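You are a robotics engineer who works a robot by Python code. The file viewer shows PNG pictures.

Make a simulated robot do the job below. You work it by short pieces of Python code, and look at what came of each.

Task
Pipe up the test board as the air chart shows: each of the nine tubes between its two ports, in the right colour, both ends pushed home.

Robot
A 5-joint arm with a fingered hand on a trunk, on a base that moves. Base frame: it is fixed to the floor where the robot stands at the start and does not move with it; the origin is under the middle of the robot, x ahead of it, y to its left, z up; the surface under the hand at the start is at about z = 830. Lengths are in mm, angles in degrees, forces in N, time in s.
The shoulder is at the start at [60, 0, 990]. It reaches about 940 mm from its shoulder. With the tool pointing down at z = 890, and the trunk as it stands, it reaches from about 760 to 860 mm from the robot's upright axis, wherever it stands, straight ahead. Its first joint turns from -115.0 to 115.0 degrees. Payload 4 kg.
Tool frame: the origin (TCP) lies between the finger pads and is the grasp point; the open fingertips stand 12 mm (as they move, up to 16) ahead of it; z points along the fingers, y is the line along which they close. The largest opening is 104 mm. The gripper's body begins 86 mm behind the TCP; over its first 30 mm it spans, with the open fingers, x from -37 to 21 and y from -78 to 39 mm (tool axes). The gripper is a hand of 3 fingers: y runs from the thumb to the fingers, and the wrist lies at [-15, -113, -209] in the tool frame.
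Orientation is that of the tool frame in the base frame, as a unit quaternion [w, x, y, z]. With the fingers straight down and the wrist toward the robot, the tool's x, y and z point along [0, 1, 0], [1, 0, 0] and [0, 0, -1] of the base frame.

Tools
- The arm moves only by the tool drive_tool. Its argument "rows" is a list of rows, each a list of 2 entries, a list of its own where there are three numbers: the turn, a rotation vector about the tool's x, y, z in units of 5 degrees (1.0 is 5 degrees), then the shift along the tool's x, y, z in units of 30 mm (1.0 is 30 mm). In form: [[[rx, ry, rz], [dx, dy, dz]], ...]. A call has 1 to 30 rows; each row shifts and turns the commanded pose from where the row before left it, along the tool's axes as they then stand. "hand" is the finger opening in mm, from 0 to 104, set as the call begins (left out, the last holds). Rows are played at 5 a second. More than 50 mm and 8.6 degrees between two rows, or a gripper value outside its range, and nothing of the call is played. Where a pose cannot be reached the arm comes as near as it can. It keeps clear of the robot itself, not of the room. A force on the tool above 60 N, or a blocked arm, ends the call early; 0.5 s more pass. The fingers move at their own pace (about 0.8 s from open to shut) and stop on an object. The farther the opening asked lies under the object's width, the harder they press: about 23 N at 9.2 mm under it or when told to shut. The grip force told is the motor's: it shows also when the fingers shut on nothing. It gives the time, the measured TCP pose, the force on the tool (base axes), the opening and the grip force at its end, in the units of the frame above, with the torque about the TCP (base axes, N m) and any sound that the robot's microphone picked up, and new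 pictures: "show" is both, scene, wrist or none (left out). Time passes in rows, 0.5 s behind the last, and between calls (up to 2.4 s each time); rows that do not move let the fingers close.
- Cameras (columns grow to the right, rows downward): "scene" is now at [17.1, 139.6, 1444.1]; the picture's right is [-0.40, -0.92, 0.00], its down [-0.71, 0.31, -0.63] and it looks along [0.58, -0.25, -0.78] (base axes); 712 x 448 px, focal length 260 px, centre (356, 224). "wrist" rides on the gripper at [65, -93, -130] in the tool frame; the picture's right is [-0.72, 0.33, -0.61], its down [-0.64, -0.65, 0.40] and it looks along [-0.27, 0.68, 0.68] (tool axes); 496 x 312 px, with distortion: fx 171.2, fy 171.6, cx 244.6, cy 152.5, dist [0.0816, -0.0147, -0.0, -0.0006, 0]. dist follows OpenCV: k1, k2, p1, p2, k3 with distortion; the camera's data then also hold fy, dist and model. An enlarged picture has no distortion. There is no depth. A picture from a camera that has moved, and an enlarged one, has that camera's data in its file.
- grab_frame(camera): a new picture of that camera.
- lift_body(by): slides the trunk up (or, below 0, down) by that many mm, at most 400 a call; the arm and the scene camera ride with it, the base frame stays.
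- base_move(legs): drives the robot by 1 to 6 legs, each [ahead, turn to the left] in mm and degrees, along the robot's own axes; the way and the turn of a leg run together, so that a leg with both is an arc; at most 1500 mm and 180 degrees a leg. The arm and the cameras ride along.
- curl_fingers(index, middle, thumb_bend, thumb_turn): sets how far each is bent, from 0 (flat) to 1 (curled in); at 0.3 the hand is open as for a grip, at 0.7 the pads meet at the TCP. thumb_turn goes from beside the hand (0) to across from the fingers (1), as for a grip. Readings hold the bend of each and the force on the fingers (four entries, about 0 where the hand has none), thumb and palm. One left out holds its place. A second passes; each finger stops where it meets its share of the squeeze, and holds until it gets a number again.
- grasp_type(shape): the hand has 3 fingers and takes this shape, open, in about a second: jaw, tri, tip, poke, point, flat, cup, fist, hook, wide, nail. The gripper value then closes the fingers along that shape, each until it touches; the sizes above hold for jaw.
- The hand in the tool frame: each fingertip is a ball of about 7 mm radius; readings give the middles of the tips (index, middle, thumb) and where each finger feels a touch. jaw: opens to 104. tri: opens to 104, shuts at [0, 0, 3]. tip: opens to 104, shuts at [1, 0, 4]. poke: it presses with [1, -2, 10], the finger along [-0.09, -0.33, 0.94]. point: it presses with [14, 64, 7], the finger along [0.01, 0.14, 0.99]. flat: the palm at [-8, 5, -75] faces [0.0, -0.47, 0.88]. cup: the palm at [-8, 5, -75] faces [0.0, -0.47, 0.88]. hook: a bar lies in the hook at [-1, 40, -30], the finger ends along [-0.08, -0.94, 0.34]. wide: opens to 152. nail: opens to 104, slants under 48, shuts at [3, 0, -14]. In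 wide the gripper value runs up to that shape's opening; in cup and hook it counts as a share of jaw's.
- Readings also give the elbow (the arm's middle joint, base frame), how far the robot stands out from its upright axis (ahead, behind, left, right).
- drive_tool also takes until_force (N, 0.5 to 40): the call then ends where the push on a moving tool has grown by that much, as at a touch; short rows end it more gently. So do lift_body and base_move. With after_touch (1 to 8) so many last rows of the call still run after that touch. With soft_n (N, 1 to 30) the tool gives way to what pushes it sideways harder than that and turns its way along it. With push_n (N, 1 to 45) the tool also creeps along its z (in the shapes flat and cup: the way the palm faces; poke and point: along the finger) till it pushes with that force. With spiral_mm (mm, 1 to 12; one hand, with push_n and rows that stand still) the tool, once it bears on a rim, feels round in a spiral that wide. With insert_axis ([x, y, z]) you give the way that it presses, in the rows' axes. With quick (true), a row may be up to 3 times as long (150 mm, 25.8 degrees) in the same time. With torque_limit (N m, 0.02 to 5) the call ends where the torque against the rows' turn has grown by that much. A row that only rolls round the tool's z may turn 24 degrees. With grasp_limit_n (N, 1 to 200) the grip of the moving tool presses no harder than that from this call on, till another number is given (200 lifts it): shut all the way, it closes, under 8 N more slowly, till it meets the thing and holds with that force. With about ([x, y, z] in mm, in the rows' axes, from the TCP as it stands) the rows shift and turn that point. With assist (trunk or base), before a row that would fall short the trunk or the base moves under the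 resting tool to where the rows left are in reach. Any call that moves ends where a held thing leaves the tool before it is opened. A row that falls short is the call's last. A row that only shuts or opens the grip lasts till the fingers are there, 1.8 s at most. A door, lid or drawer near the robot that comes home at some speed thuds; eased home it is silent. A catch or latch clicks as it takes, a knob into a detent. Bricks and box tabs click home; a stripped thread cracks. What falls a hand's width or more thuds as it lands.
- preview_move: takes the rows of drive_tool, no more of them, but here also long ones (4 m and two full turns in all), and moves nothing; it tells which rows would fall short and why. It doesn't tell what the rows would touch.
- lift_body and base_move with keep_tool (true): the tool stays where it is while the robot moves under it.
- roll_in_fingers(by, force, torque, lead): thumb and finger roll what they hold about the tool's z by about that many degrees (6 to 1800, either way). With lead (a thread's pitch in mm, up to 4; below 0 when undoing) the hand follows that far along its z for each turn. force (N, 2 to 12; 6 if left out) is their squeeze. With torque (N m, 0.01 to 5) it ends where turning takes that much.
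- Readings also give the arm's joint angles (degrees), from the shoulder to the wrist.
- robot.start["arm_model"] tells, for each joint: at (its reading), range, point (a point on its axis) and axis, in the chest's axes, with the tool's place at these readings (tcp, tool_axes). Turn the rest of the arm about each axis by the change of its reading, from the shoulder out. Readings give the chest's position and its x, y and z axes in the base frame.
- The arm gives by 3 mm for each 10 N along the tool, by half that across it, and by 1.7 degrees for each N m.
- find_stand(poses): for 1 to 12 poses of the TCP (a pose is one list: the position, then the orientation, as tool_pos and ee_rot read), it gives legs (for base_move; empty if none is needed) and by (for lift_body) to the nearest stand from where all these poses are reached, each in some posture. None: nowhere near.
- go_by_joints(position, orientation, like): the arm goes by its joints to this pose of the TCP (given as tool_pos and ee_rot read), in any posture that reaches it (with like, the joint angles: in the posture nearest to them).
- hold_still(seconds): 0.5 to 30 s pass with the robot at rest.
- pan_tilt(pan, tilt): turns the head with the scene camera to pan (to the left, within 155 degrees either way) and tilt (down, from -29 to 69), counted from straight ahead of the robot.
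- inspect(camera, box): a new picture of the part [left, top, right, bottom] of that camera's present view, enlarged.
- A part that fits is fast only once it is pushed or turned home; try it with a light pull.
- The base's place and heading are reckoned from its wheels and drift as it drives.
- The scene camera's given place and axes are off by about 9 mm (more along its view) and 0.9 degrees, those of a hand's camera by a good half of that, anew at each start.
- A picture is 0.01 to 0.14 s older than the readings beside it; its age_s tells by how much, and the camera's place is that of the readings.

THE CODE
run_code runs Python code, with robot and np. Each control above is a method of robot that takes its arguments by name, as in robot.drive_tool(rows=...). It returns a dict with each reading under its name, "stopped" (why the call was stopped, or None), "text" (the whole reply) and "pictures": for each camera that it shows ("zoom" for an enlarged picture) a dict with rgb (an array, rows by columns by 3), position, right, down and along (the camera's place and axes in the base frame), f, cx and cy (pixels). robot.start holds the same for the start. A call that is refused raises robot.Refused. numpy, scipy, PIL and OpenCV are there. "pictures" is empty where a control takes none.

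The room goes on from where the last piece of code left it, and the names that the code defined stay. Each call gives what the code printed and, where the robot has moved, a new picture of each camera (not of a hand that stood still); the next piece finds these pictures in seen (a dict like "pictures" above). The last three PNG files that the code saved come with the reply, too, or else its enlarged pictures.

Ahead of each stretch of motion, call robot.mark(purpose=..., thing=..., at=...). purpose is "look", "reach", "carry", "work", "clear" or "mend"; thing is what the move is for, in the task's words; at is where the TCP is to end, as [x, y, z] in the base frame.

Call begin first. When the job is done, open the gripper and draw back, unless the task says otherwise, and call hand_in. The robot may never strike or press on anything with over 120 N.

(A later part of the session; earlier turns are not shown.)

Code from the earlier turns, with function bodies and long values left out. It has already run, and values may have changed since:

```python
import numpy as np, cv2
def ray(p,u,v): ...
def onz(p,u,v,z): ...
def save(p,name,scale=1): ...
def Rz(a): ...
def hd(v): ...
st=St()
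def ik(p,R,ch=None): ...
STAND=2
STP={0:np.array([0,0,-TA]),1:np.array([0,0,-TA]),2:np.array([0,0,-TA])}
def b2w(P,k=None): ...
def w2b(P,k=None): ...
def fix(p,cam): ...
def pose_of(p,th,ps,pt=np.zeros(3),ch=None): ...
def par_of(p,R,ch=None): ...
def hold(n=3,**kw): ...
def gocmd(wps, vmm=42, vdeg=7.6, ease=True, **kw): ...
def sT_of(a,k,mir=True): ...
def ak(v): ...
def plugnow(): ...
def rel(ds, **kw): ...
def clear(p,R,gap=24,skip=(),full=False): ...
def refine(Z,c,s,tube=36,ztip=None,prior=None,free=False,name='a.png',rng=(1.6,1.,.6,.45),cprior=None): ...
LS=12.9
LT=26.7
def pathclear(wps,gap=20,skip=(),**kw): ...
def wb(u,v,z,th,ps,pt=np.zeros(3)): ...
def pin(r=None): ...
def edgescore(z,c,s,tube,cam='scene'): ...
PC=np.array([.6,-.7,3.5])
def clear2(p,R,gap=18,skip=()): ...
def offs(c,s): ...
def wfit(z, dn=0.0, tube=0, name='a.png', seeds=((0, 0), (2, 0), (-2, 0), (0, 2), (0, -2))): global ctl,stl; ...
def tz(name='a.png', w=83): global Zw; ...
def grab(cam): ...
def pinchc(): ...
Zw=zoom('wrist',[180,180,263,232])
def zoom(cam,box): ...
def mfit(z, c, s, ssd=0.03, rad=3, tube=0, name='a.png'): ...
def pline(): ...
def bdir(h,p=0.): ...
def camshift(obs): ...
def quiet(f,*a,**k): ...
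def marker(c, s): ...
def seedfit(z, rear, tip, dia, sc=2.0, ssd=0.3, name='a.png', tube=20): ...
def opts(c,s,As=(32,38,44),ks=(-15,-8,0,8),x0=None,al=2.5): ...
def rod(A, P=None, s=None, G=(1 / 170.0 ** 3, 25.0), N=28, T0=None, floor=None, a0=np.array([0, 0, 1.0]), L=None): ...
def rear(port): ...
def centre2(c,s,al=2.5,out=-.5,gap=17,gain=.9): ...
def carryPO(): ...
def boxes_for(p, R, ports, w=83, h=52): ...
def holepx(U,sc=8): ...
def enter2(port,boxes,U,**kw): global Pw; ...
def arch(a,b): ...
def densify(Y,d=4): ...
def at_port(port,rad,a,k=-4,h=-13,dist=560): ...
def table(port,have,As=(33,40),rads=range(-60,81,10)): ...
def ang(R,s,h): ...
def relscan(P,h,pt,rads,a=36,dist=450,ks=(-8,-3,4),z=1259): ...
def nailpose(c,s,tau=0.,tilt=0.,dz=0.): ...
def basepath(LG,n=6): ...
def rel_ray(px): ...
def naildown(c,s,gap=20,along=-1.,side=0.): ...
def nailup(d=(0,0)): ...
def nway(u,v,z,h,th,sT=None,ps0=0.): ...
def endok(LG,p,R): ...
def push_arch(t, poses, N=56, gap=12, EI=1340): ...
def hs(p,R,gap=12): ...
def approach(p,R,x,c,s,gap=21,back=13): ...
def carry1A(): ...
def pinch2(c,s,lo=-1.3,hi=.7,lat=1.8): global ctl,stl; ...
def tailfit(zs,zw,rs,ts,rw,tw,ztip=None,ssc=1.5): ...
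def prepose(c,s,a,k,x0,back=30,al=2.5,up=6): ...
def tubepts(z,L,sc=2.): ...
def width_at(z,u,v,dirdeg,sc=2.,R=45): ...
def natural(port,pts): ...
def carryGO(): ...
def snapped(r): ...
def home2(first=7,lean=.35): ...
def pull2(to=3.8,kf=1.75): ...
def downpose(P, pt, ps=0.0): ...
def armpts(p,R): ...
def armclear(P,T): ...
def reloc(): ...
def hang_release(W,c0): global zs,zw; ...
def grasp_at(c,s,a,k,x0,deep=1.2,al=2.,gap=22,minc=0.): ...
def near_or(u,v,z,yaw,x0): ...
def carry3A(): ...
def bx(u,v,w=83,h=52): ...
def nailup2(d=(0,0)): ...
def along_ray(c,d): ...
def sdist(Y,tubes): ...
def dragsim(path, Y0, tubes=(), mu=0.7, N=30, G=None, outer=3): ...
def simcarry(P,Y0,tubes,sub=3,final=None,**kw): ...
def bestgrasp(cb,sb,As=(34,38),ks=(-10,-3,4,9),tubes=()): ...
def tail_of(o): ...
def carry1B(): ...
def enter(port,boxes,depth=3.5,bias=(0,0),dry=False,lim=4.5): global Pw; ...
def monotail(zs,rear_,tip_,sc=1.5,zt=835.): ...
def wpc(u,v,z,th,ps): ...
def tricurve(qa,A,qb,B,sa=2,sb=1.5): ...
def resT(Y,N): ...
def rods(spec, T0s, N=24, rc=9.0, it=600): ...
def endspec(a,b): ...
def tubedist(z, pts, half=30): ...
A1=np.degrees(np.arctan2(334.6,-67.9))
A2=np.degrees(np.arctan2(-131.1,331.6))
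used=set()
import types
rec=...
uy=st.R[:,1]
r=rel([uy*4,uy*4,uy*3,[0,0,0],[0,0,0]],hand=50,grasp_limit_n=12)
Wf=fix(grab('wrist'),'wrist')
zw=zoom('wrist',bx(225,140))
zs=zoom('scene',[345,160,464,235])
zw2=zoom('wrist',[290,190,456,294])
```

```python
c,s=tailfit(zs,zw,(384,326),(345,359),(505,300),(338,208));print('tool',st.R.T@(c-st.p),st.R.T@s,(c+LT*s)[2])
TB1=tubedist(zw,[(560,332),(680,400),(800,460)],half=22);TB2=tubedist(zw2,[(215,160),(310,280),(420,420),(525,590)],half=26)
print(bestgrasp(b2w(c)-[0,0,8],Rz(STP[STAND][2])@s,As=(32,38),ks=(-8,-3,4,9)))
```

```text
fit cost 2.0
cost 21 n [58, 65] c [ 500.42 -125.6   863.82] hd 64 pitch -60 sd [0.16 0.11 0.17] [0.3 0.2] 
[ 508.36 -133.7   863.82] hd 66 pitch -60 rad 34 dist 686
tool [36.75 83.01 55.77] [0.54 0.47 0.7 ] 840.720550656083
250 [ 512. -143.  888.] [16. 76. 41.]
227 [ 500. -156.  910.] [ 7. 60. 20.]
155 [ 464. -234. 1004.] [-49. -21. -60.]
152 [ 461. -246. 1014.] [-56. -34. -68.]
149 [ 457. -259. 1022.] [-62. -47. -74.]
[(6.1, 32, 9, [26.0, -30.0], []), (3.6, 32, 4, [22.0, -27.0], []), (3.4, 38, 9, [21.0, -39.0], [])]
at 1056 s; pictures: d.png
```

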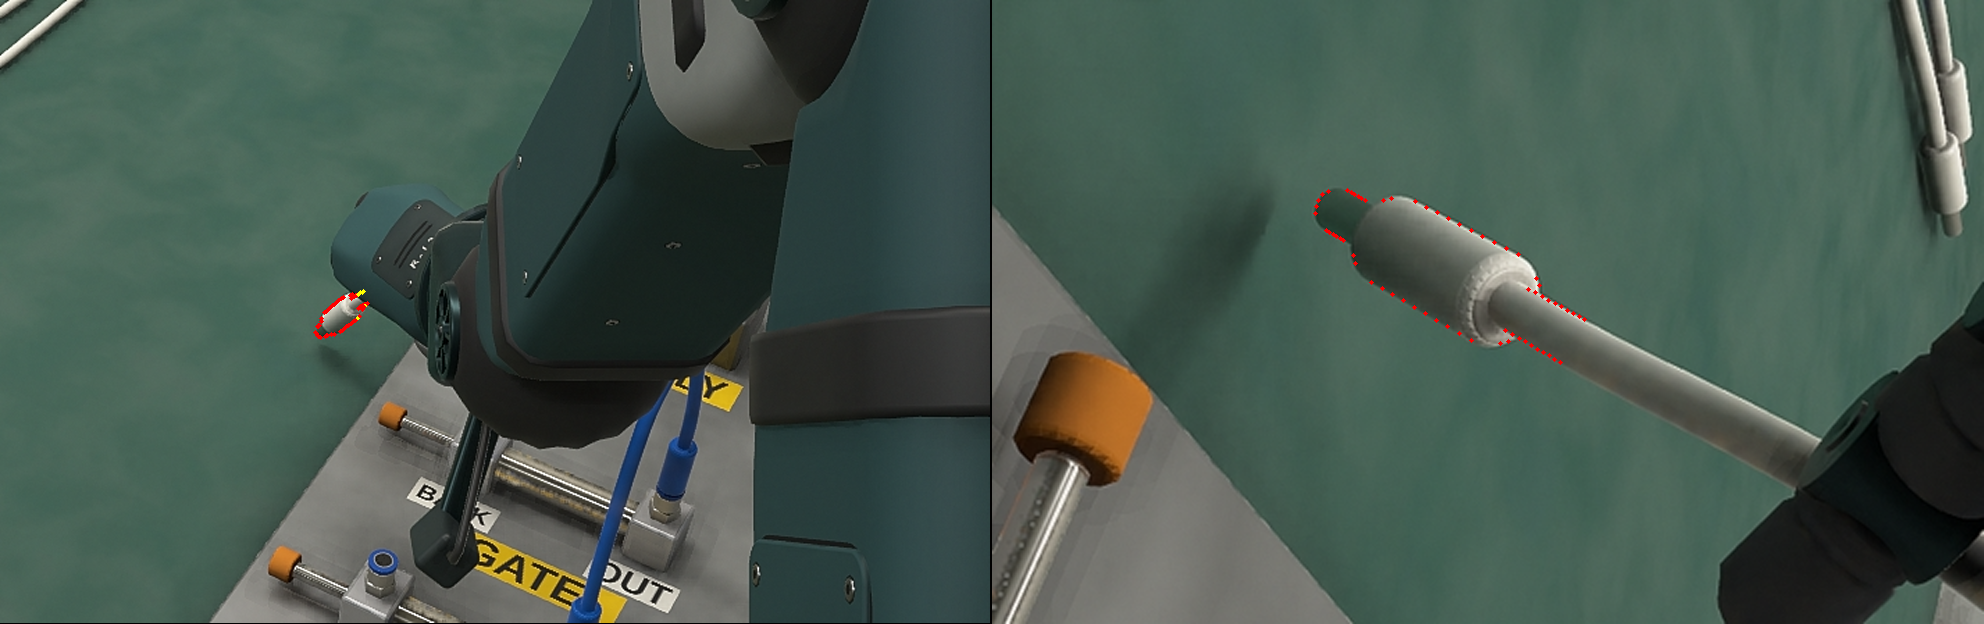

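```python
W=[wb(472,-196,907,32,-47),wb(480,-165,893,29,-40),wb(488,-146,880,27,-34)]
P=pathclear(W,50,vmm=12);print([clear(a,b,50)[1] for a,b in P])
print([(b.T@(w2b(np.array([506,-138,858.]))-a)).round().tolist() for a,b in P[-1:]],np.round(ak(P[-1][1].T@s)))
```

```text
n 9 all ok True qmin [  5.  40.   0. 104.   0. -39. -52.] qmax [  8.  52.   0. 113.   0. -28. -34.]
[30.1, 17.6, 7.2, 1.2, 6.9, 13.8, 6.8, 1.2, -1.4]
[[0.0, -32.0, 3.0], [0.0, -36.0, 10.0], [0.0, -36.0, 10.0], [0.0, -36.0, 10.0], [0.0, -36.0, 10.0], [0.0, -36.0, 10.0], [0.0, -36.0, 10.0], [0.0, -36.0, 10.0], [0.0, -36.0, 10.0]]
[[3.0, 8.0, 28.0]] [33. 12.]
at 1056 s; pictures: none, as the robot has not moved
```

```python
W=[wb(472,-190,912,32,-47),wb(481,-160,896,29,-40),wb(491,-141,881,27,-34)]
P=pathclear(W,30,vmm=12)
if min(clear(a,b,30)[0] for a,b in P)>4:
    r=gocmd(W,vmm=12,vdeg=4,hand=30);tz('b.png');Wf=fix(grab('wrist'),'wrist');save(Wf,'a.png',2)
```

```text
n 9 all ok True qmin [  5.  40.   0. 103.   0. -38. -52.] qmax [  8.  52.   0. 113.   0. -28. -34.]
[29.2, 21.1, 14.3, 15.0, 22.5, 18.6, 11.6, 7.6, 6.9]
t 1058 stop None pos [ 483.6 -132.6  879.9] err [ 0.84 -0.46 -1.1 ] rot err 0.1 F [0.0, -0.2, 0.5] gap 28.8 grip 0.1
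at 1058 s; pictures: scene, wrist, b.png, a.png
```

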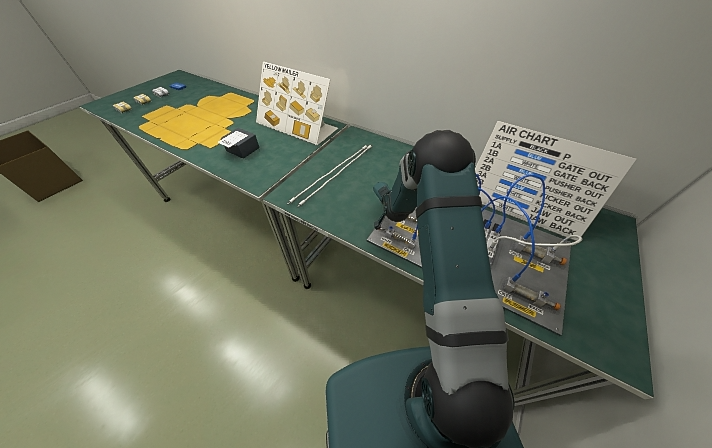

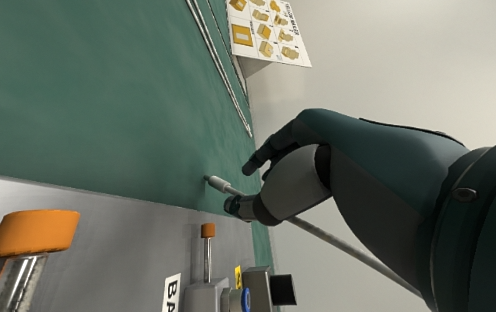

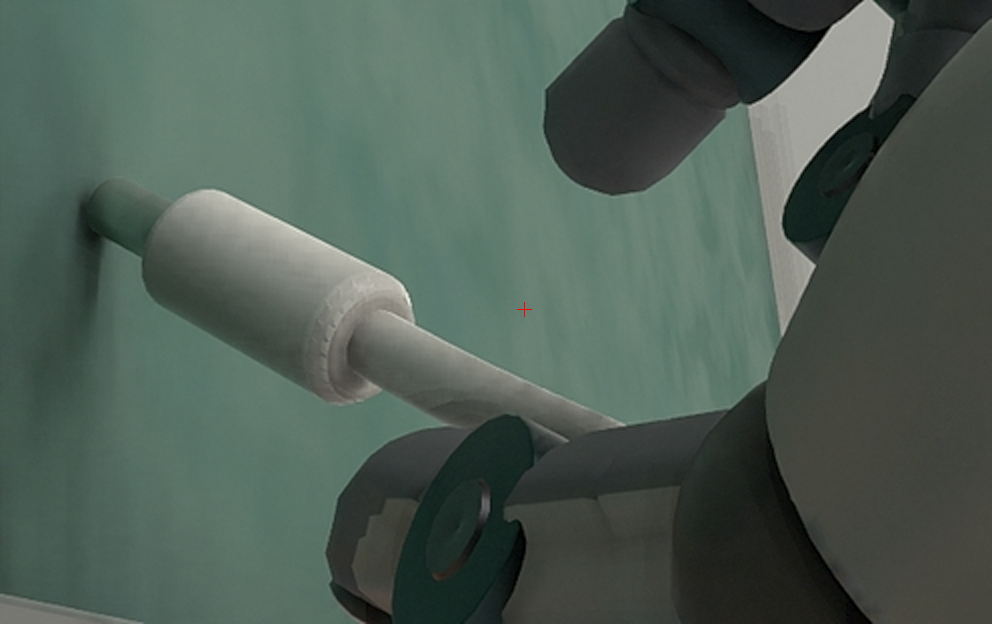

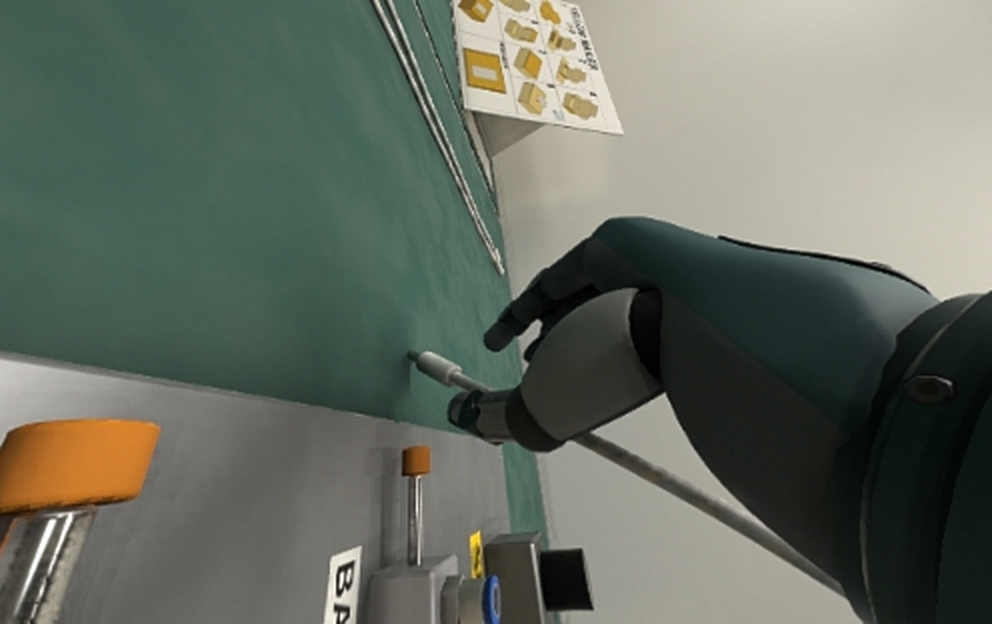

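```python
c,s=seedfit(Zw,(368,340),(100,205),128,tube=12,ssd=.3)
c2,s2,_=refine({'wrist':Zw},c,s,tube=12,ztip=831.3,name=None,ssd=.1,rng=(.8,.45));print(b2w(c2),(c2+LT*s2)[2],'tool',st.R.T@(c2-st.p))
zw2=zoom('wrist',[280,200,446,304]);save(zw2,'b.png',2)
opts(c2,s2,As=(28,33,38),ks=(0,8,14),x0=(22,-32),al=3.5)
```

```text
cost 6 n [54] c [ 487.39 -128.42  854.52] hd 41 pitch -44 sd [0.84 0.24 0.37] [0.5 0.3] 
score 100 board [ 495.47 -137.08  854.52] hd 43 pitch -44
outward -6.4 along 18.9 toward index -1.2 skew 26 a,k [16. 25.]
cost 12 n [54] c [ 488.18 -128.2   854.15] hd 41 pitch -44 sd [0.86 0.24 0.38] [0.5 0.3] 
[ 496.25 -136.82  854.15] 835.5123769013605 tool [12.28 -2.35 23.39]
28 0 [ -0. -33.] (True, [5, 69, 100, -79, -33]) (3.3, -32.3, [-15.0, -66.0, -146.0])
28 8 [  6. -39.] (True, [4, 65, 102, -71, -39]) (2.4, -23.9, [68.0, -100.0, -137.0])
28 14 [ 11. -45.] (True, [4, 63, 102, -64, -45]) (1.9, -15.1, [68.0, -100.0, -137.0])
33 0 [ -3. -40.] (True, [4, 71, 99, -83, -40]) (3.1, -43.9, [68.0, -100.0, -137.0])
33 8 [  3. -46.] (True, [4, 67, 101, -75, -46]) (2.2, -31.1, [68.0, -100.0, -137.0])
33 14 [  7. -52.] (True, [4, 65, 102, -69, -52]) (1.8, -29.2, [68.0, -100.0, -137.0])
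38 0 [ -6. -46.] (True, [4, 73, 97, -87, -46]) (3.0, -58.5, [68.0, -100.0, -137.0])
38 8 [ -0. -52.] (True, [4, 70, 100, -80, -52]) (2.1, -46.6, [68.0, -100.0, -137.0])
38 14 [  4. -59.] (True, [3, 67, 101, -74, -59]) (1.7, -38.6, [68.0, -100.0, -137.0])
at 1058 s; pictures: a.png, b.png
```

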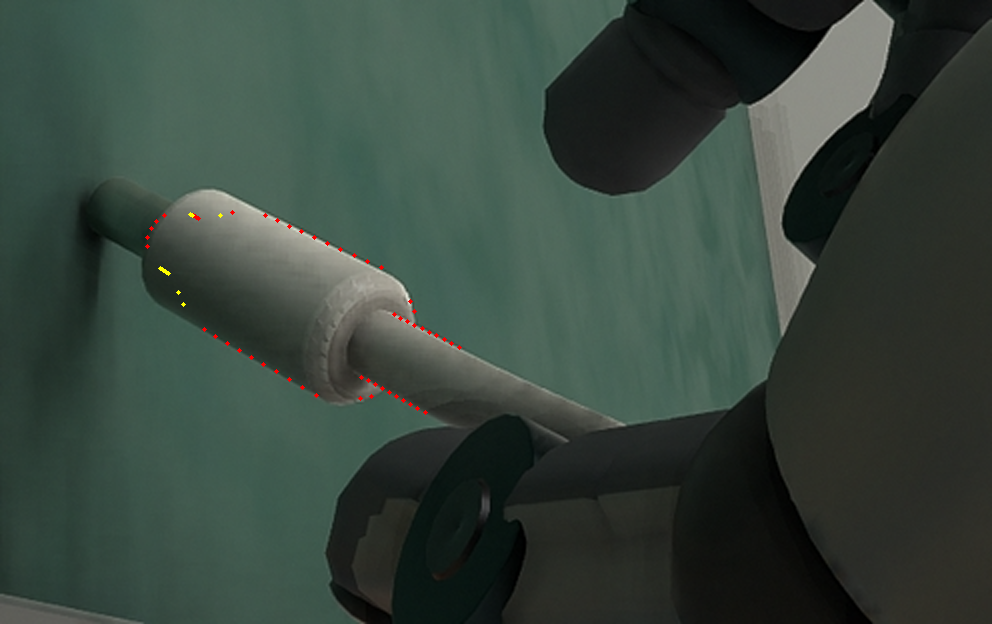

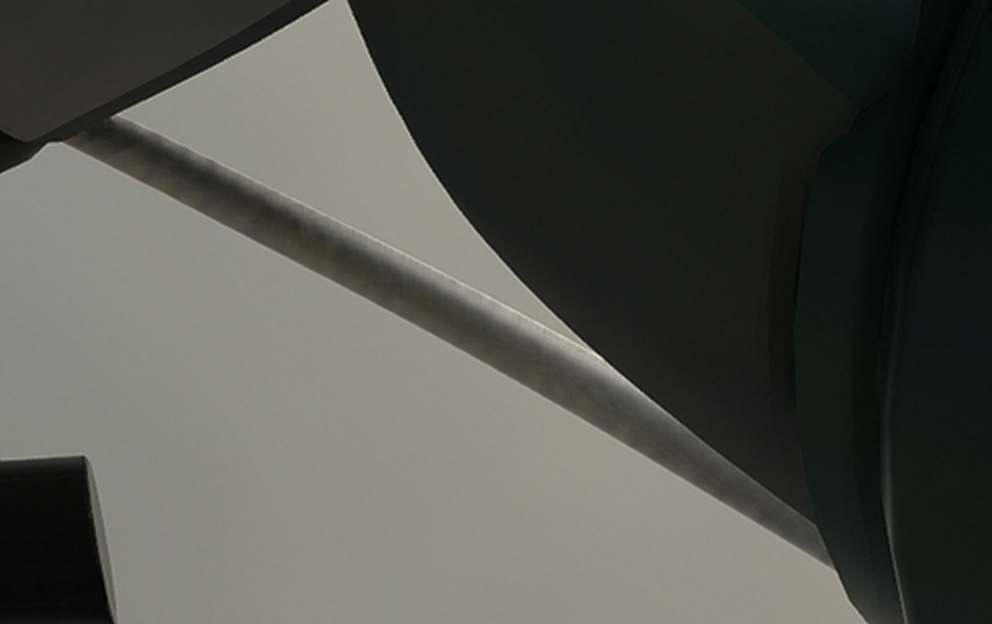

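```python
def wtail(z,rear_,tip_,zt=834.,tube=12):
    q=fix(z,'wrist');B=onz(q,tip_[0]/2,tip_[1]/2,zt);o_,d=ray(q,rear_[0]/2,rear_[1]/2);b=(B-o_)@d;h2=(LS+LT)**2-(np.linalg.norm(B-o_)**2-b*b)
    A=o_+d*(b-np.sqrt(max(h2,0)));s_=(B-A)/np.linalg.norm(B-A);return A+LS*s_,s_
best=None
for zt in (828,831,834,837,840):
    c_,s_=wtail(Zw,(368,338),(106,206),zt);c_,s_,_=quiet(refine,{'wrist':Zw},c_,s_,tube=12,name=None,ssd=.1);sc_=edgescore(Zw,c_,s_,12,'wrist');print(zt,round(sc_),b2w(c_),round(hd(s_)+2.5),round(np.degrees(np.arcsin(s_[2]))),(c_+LT*s_)[2].round(1))
    if best is None or sc_>best[0]: best=(sc_,c_,s_)
c,s,_=refine({'wrist':Zw},best[1],best[2],tube=12,name='a.png',ssd=.1,rng=(.6,.45));offs(c,s);print(st.R.T@(c-st.p))
opts(c,s,As=(28,33,38),ks=(0,8,14),x0=(22,-32),al=3.5)
```

```text
828 112 [ 494.88 -136.09  853.1 ] 62 -51 832.2
831 111 [ 494.93 -136.08  853.08] 62 -51 832.2
834 112 [ 494.73 -136.14  853.16] 61 -51 832.3
837 112 [ 494.61 -136.17  853.21] 61 -51 832.4
840 113 [ 494.61 -136.17  853.21] 61 -51 832.4
cost 10 n [65] c [ 486.83 -127.41  853.11] hd 59 pitch -51 sd [0.78 0.22 0.33] [0.7 0.3] 
outward -1.6 along 22.0 toward index -1.0 skew 22 a,k [31. 20.]
[14.14 -2.65 23.41]
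28 0 [ 12. -18.] (True, [6, 62, 103, -62, -18]) (4.5, -4.9, [0.0, -27.0, -26.0])
28 8 [ 19. -21.] (True, [5, 58, 102, -52, -21]) (4.0, -0.9, [0.0, -27.0, -26.0])
28 14 [ 24. -24.] (True, [5, 57, 101, -43, -24]) (3.7, 0.8, [0.0, -23.0, -18.0])
33 0 [  9. -25.] (True, [5, 64, 102, -67, -25]) (3.8, -7.8, [-15.0, -66.0, -146.0])
33 8 [ 15. -29.] (True, [5, 60, 103, -57, -29]) (3.2, -3.3, [0.0, -27.0, -26.0])
33 14 [ 20. -34.] (True, [5, 58, 102, -50, -34]) (2.9, -1.0, [0.0, -23.0, -18.0])
38 0 [  5. -31.] (True, [5, 66, 102, -72, -31]) (3.4, -19.8, [68.0, -100.0, -137.0])
38 8 [ 12. -37.] (True, [4, 62, 103, -63, -37]) (2.7, -5.8, [68.0, -100.0, -137.0])
38 14 [ 16. -41.] (True, [4, 60, 103, -57, -41]) (2.3, -2.8, [0.0, -27.0, -26.0])
at 1058 s; pictures: a.png
```

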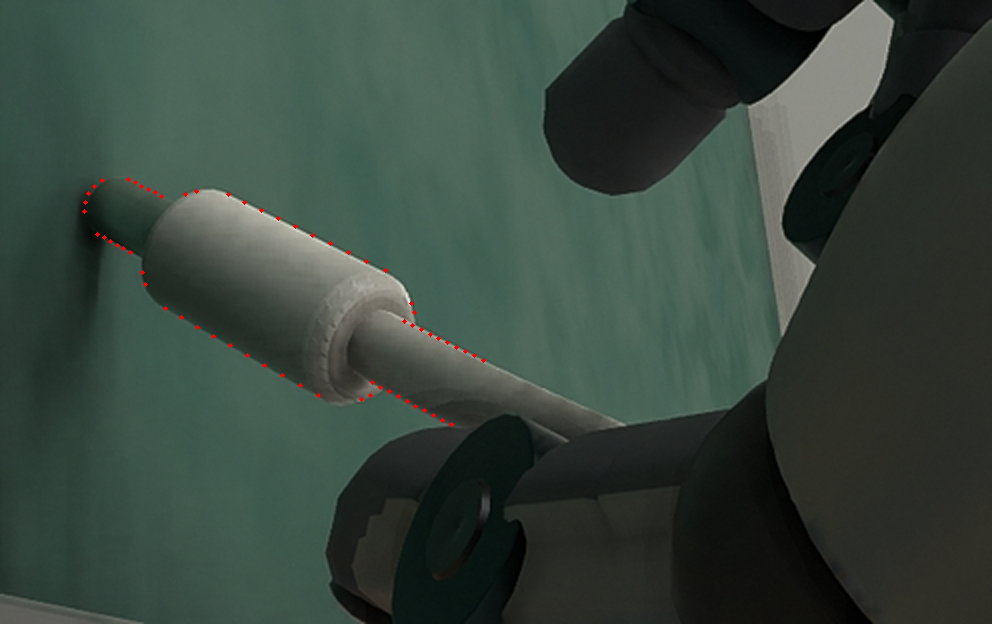

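```python
tipP=c+LT*s;sa=st.R@sT_of(33,8);Pg=tipP-(LT+3.5)*sa;x=par_of(st.p,st.R);print(b2w(Pg),st.R.T@(Pg-st.p))
for x in ((27,-34),(25,-32),(29,-36)):
    p,R=pose_of(Pg,*x,PC);d,H,Wp=clear(p,R,24,full=True);j=d.argmin();print(x,clear2(p,R,24),Wp[j].round(),'cam',d[-2:].round())
```

```text
[ 497.35 -133.72  859.3 ] [10.59  2.38 19.9 ]
(27, -34) (4.5, 3.2, [0.0, -25.0, -13.0]) [ 478. -155.  865.] cam [33. 45.]
(25, -32) (4.5, 2.8, [0.0, -25.0, -13.0]) [ 477. -155.  864.] cam [31. 42.]
(29, -36) (4.7, 3.8, [0.0, -25.0, -13.0]) [ 478. -155.  866.] cam [34. 48.]
at 1058 s; pictures: none, as the robot has not moved
```

```python
p,R=pose_of(Pg,28,-35,PC);robot.mark(purpose='reach',thing='free end of the white 1B tube',at=p.round().tolist())
e=st.p-st.cmd[0];r=gocmd([np.r_[(st.p+p)/2+st.R[:,1]*1.5,27.5,-34.5],np.r_[p-.5*e,28,-35]],vmm=7,vdeg=3,hand=23);hold(1);tz('b.png')
```

```text
t 1060 stop None pos [ 488.4 -124.1  861.7] err [ 0.73  0.44 -1.49] rot err 0.1 F [0.4, -0.1, 0.7] gap 20.9 grip 0.0
t 1060 None gap 21.9 grip 0.2 [0.0, 0.0, 0.0, 0.0, 0.0, 0.1] [[-0.5, 18.4, 3.8], [-9.1, -4.4, -46.4], [0.3, -18.9, 2.4]] None [-0.03, -0.02, 0.23]
at 1060 s; pictures: scene, wrist, b.png
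```

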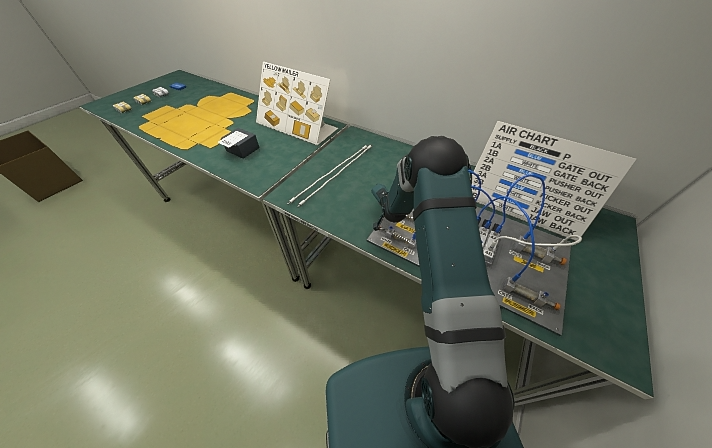

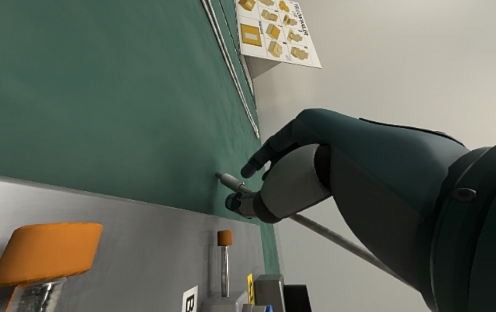

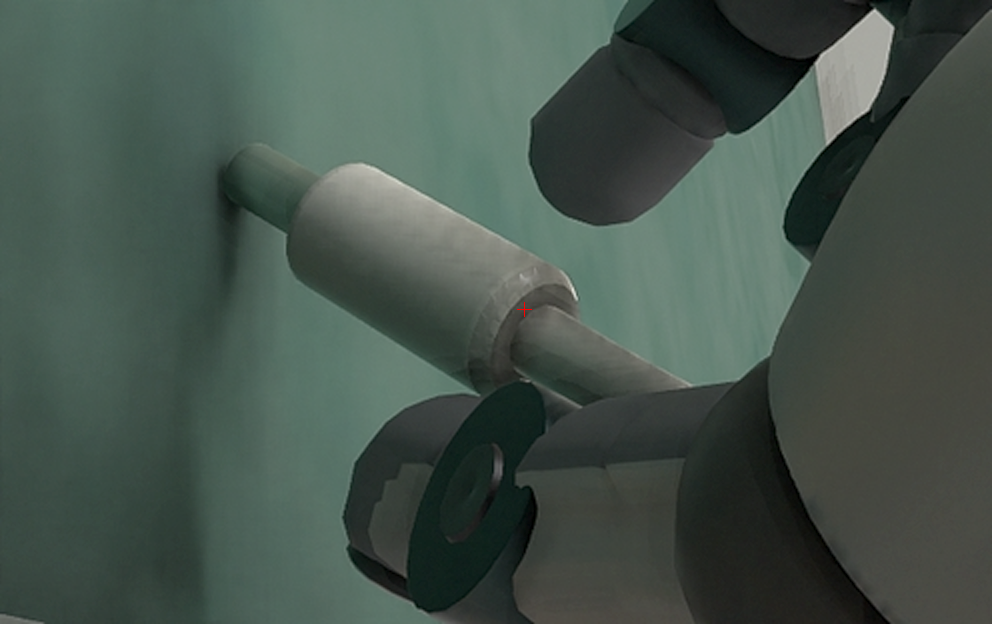

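```python
def wtailfit(z,rear_,tip_):
    best=None
    for zt in (829,832,835,838):
        c_,s_=wtail(z,rear_,tip_,zt);c_,s_,_=quiet(refine,{'wrist':z},c_,s_,tube=12,name=None,ssd=.1);sc_=edgescore(z,c_,s_,12,'wrist')
        if best is None or sc_>best[0]: best=(sc_,c_,s_)
    c,s,_=refine({'wrist':z},best[1],best[2],tube=12,name='a.png',ssd=.1,rng=(.6,.45));offs(c,s);print('board',b2w(c),'tip z %.1f'%(c+LT*s)[2],'tool',st.R.T@(c-st.p));return c,s
c,s=wtailfit(Zw,(532,333),(245,172))
opts(c,s,As=(28,33),ks=(8,14,20),x0=(22,-32),al=3.5)
```

```text
cost 7 n [55] c [ 485.42 -121.88  851.05] hd 62 pitch -50 sd [0.81 0.24 0.32] [0.9 0.4] 
outward -4.7 along 6.1 toward index -1.7 skew 25 a,k [32. 23.]
board [ 493.21 -130.63  851.05] tip z 830.7 tool [ 8.48 -2.53  6.81]
28 8 [ 19. -18.] (True, [5, 59, 102, -52, -18]) (4.1, 1.2, [0.0, -27.0, -26.0])
28 14 [ 24. -20.] (True, [5, 57, 101, -44, -20]) (5.4, 3.6, [0.0, -27.0, -26.0])
28 20 [ 29. -24.] (True, [5, 56, 99, -35, -24]) (7.0, 5.9, [0.0, -23.0, -18.0])
33 8 [ 15. -26.] (True, [5, 61, 102, -58, -26]) (4.4, -0.5, [0.0, -27.0, -26.0])
33 14 [ 20. -30.] (True, [4, 59, 102, -51, -30]) (5.9, 1.1, [0.0, -27.0, -26.0])
33 20 [ 24. -35.] (True, [4, 57, 101, -44, -35]) (7.6, 3.4, [0.0, -27.0, -26.0])
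at 1060 s; pictures: a.png
```

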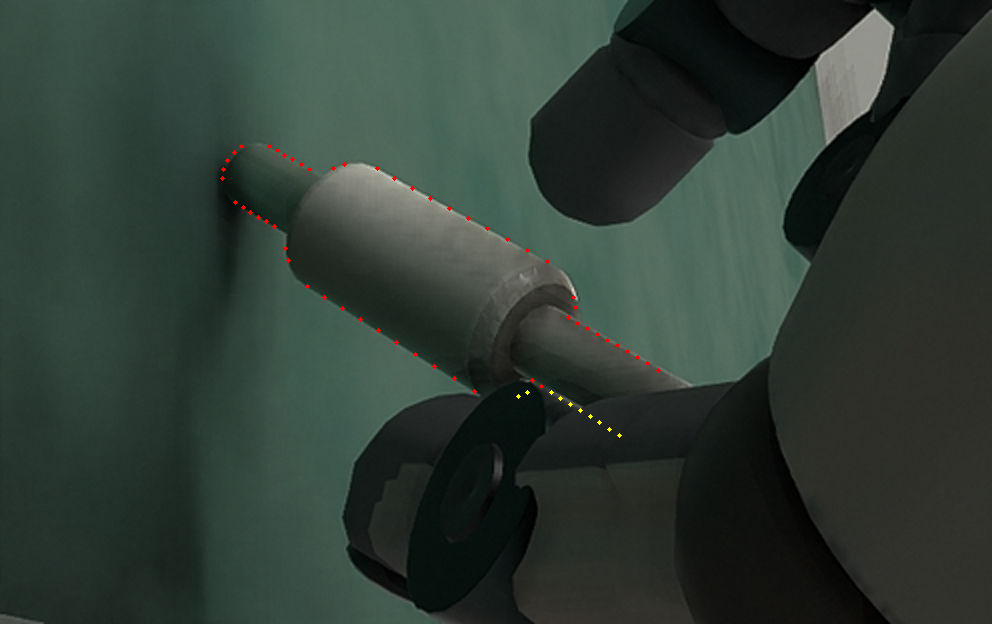

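```python
def centre3(c,s,al=2.5,out=-2.3,gap=20,gain=.9,lat0=0.):
    d,n_=quiet(offs,c,s);u=np.cross(s,n_);u*=np.sign(u@pline());lat=(c-pinchc())@u
    mv=gain*((d-out)*n_+(lat-lat0)*u)+.9*((c-pinchc())@s-al)*s;print('move',mv,clear2(st.p+mv,st.R,gap))
    quiet(rel,[mv/2,mv/2,[0,0,0],[0,0,0]],hand=gap);tz('b.png');c,s=mfit(Zw,c,s,ssd=.06,tube=10);print('mark %.1f'%marker(c,s),st.r['finger forces'],st.r['mean force']);return c,s
c,s=centre3(c,s,al=2.,out=-2.3,gap=20,gain=.9,lat0=-1.)
```

```text
move [-2.08  1.03 -4.87] (7.2, 3.8, [0.0, -25.0, -18.0])
cost 4 n [54] c [ 483.84 -121.78  852.9 ] hd 62 pitch -50 sd [0.82 0.24 0.28] [0.8 0.4] 
score 99
outward -3.8 along 1.7 toward index 0.9 skew 26 a,k [32. 23.]
mark -2.0 [0.1, 0.0, 0.0, 0.0, 0.0, 0.0] [0.23, 0.04, -0.25]
at 1061 s; pictures: scene, wrist, b.png, a.png
```

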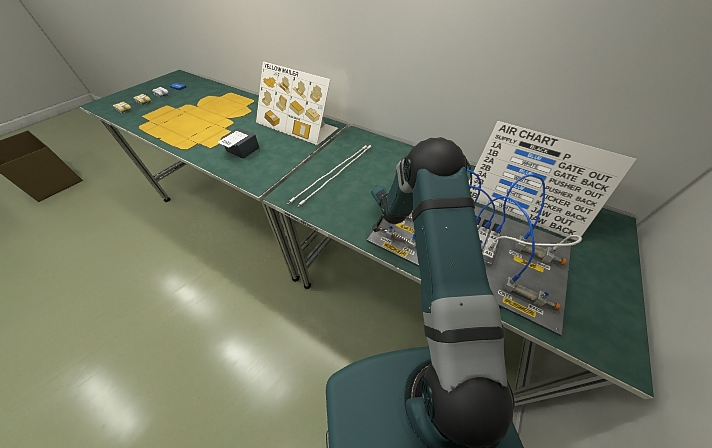

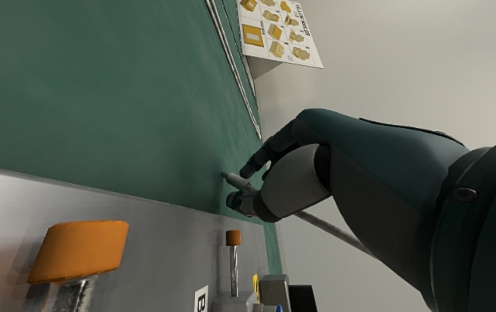

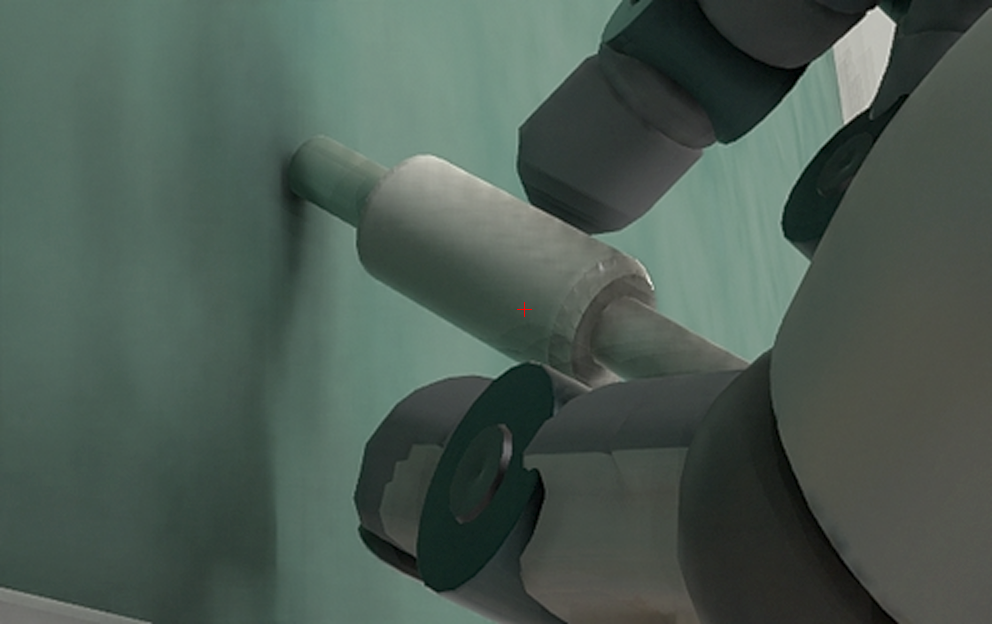

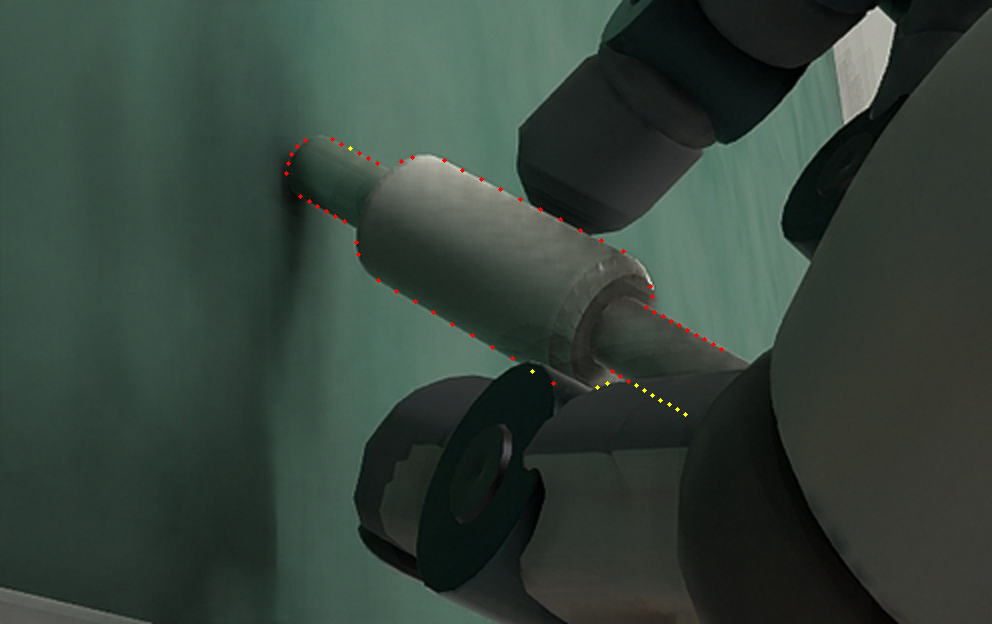

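```python
c,s=centre3(c,s,al=2.5,out=-1.5,gap=20,gain=1.4,lat0=0.3)
```

```text
move [-3.04  1.01  0.5 ] (6.8, 4.1, [0.0, -25.0, -18.0])
cost 6 n [49] c [ 483.32 -122.35  852.63] hd 63 pitch -50 sd [0.97 0.27 0.31] [0.9 0.4] 
score 83
outward -0.8 along 2.6 toward index 0.9 skew 25 a,k [33. 22.]
mark -0.4 [0.1, 0.1, 0.0, 0.0, 0.0, 0.0] [0.11, -0.27, 0.16]
at 1062 s; pictures: scene, wrist, b.png, a.png
```

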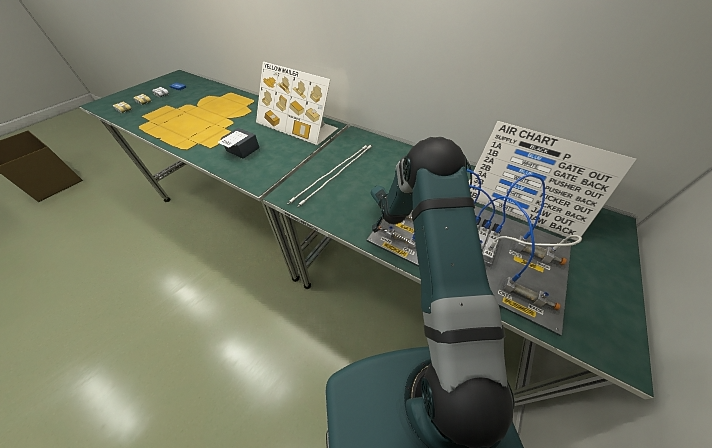

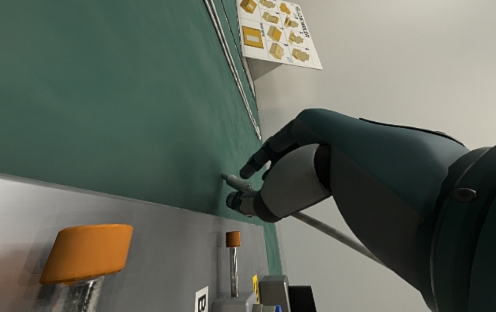

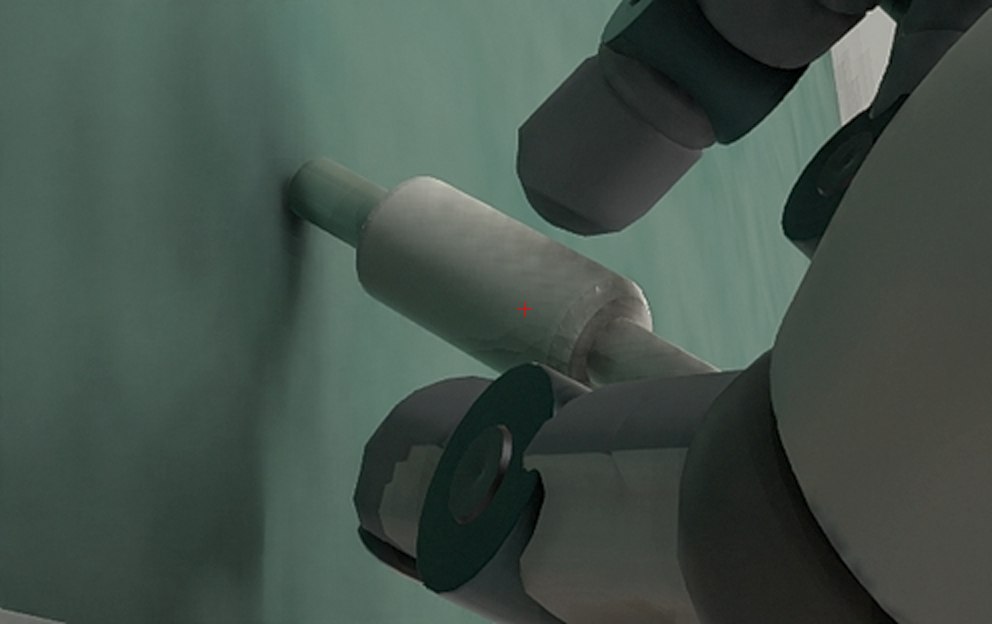

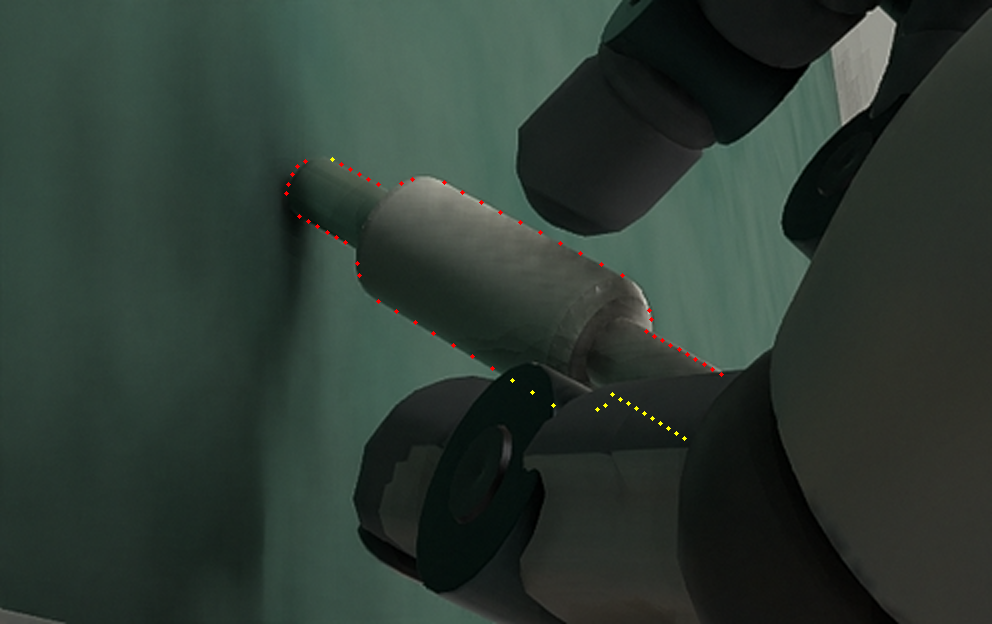

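```python
def gripD():
    F=np.array(st.r['fingertips'],float);yc=(F[0,1]+F[2,1])/2;m=marker(*plugnow());T_=st.r.get('touch');print('marker %.2f yc %.2f D %.1f'%(m,yc,(m+.65*yc)/.7+2))
cA=c.copy();c,s=centre3(c,s,al=2.5,out=-1.8,gap=20,gain=1.,lat0=0.3)
q=fix(Zw,'wrist');v=c-q['position'];v/=np.linalg.norm(v);c=c+v*((cA-c)@v)*.5;d,_=offs(c,s)
if -2.4<d<-1.1:
    ctl=st.R.T@(c-st.p);stl=st.R.T@s;hold(5,hand=0,grasp_limit_n=12);pin();tz('b.png')
```

```text
move [ 0.71 -0.77 -0.4 ] (5.7, 3.0, [0.0, -25.0, -18.0])
cost 3 n [48] c [ 483.67 -122.3   852.55] hd 64 pitch -51 sd [0.95 0.27 0.3 ] [0.9 0.4] 
score 85
outward -1.2 along 2.9 toward index 1.3 skew 25 a,k [34. 22.]
mark -0.8 [0.0, 0.0, 0.1, 0.1, 0.1, 0.1] [-0.29, 0.11, -0.44]
outward -1.3 along 2.8 toward index 1.2 skew 25 a,k [34. 22.]
t 1065 None gap 9.5 grip 5.4 [5.2, 0.0, 0.0, 0.1, 4.2, 0.0] [[0.7, 9.4, 3.9], [-8.5, -2.8, -58.0], [1.5, -12.7, 3.2]] [[3.1, 4.2, 3.9], None, [1.3, -7.4, 1.1]] [0.14, 0.21, 0.86]
t 1064.7 F 5.2 4.2 tips [0.7 9.4 3.9] [  1.5 -12.7   3.2] dist 22.1 axis pt [ 3.26 -1.54  1.49] bias [ 2.11  0.12 -2.02]
at 1065 s; pictures: scene, wrist, a.png, b.png
```

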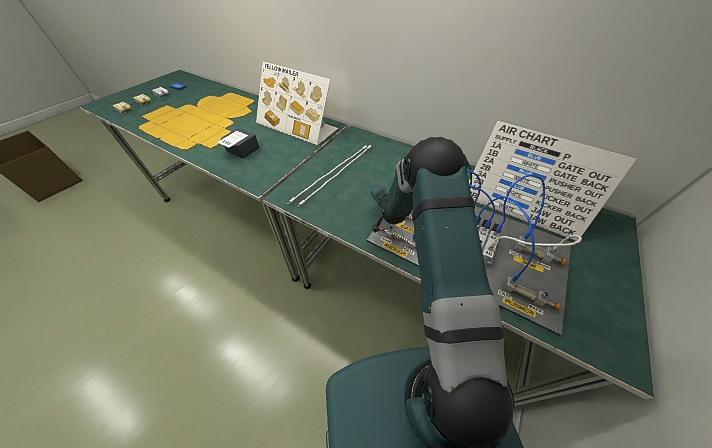

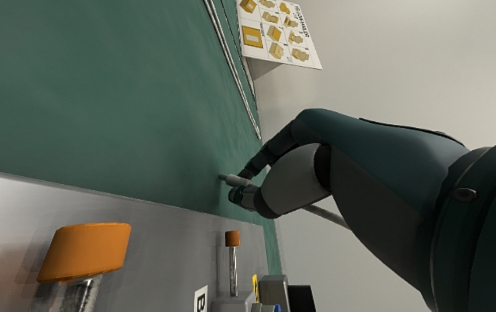

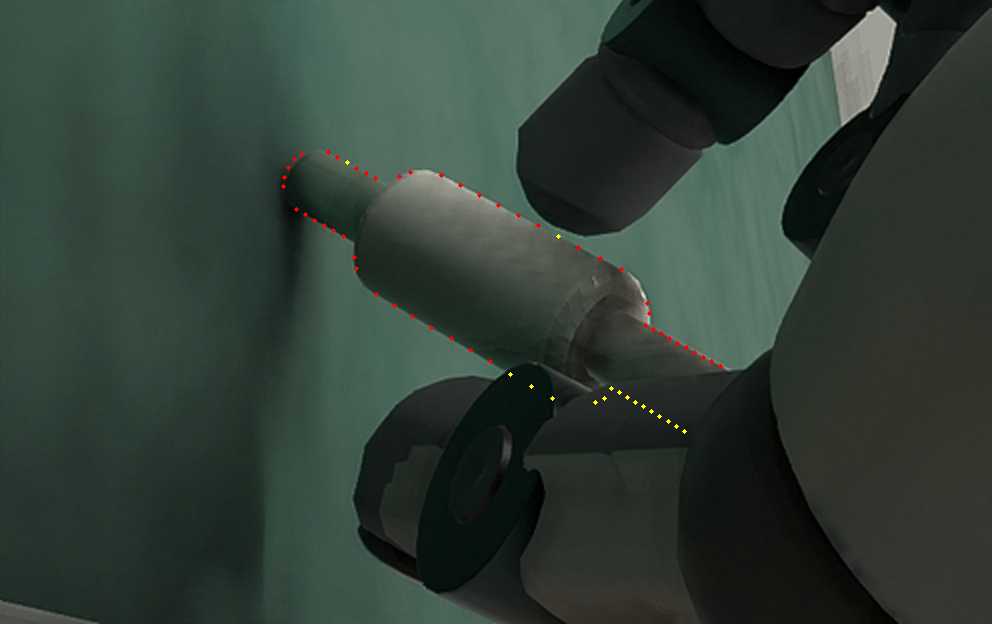

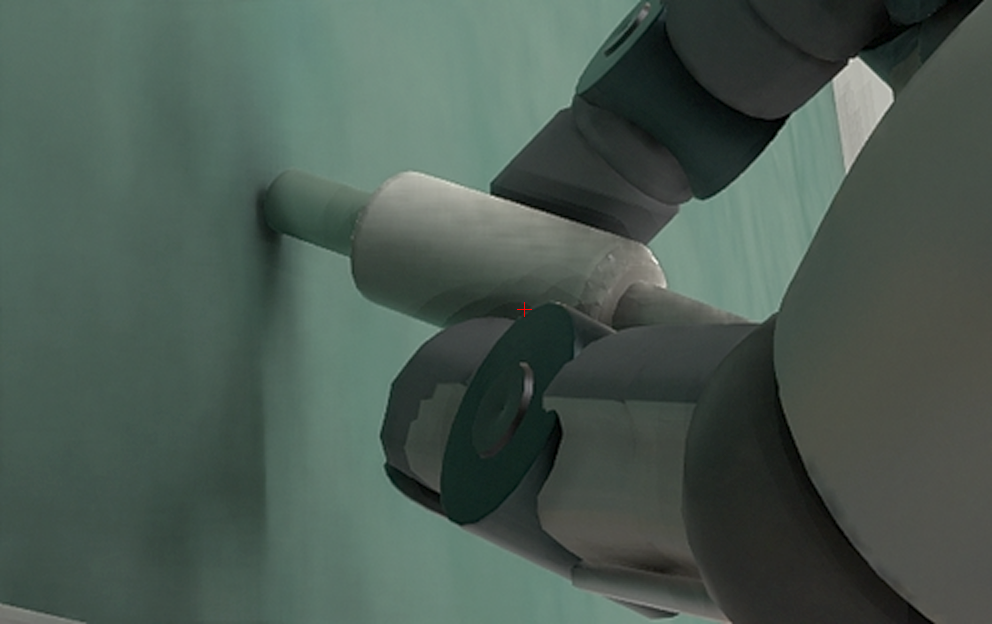

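```python
hold(1);pin();tz('b.png');stl=sT_of(34,12);ctl=np.array([3.,0,4.]);c,s=mfit(Zw,*plugnow(),ssd=.2,tube=10);print(marker(c,s),st.R.T@(c-st.p))
c,s=wfit(Zw,dn=-2.,name=None);gripD()
```

```text
t 1065 None gap 9.5 grip 5.0 [5.2, 0.1, 0.1, 0.0, 4.3, 0.1] [[0.7, 9.4, 3.9], [-8.7, -2.5, -57.8], [1.5, -12.7, 3.2]] [[2.8, 4.6, 3.7], None, [1.1, -7.6, 1.2]] [0.48, 0.08, 1.39]
t 1065.0 F 5.2 4.3 tips [0.7 9.4 3.9] [  1.5 -12.7   3.2] dist 22.1 axis pt [ 2.85 -1.46  1.34] bias [ 1.8   0.07 -2.21]
cost 4 n [45] c [ 481.94 -121.83  854.18] hd 68 pitch -61 sd [1.21 0.35 0.37] [1.  0.6] 
score 76
outward -2.5 along 1.6 toward index 1.6 skew 13 a,k [35. 12.]
-2.2882612083347253 [3.74 0.18 3.07]
cost 16 n [35] c [ 481.94 -121.88  854.26] hd 69 pitch -61 sd [0.71 0.22 0.25] [0.8 0.5] 
outward -2.5 along 1.5 toward index 1.6 skew 12 a,k [35. 12.]
marker -2.28 yc -1.65 D -2.8
at 1065 s; pictures: scene, wrist, b.png, a.png
```

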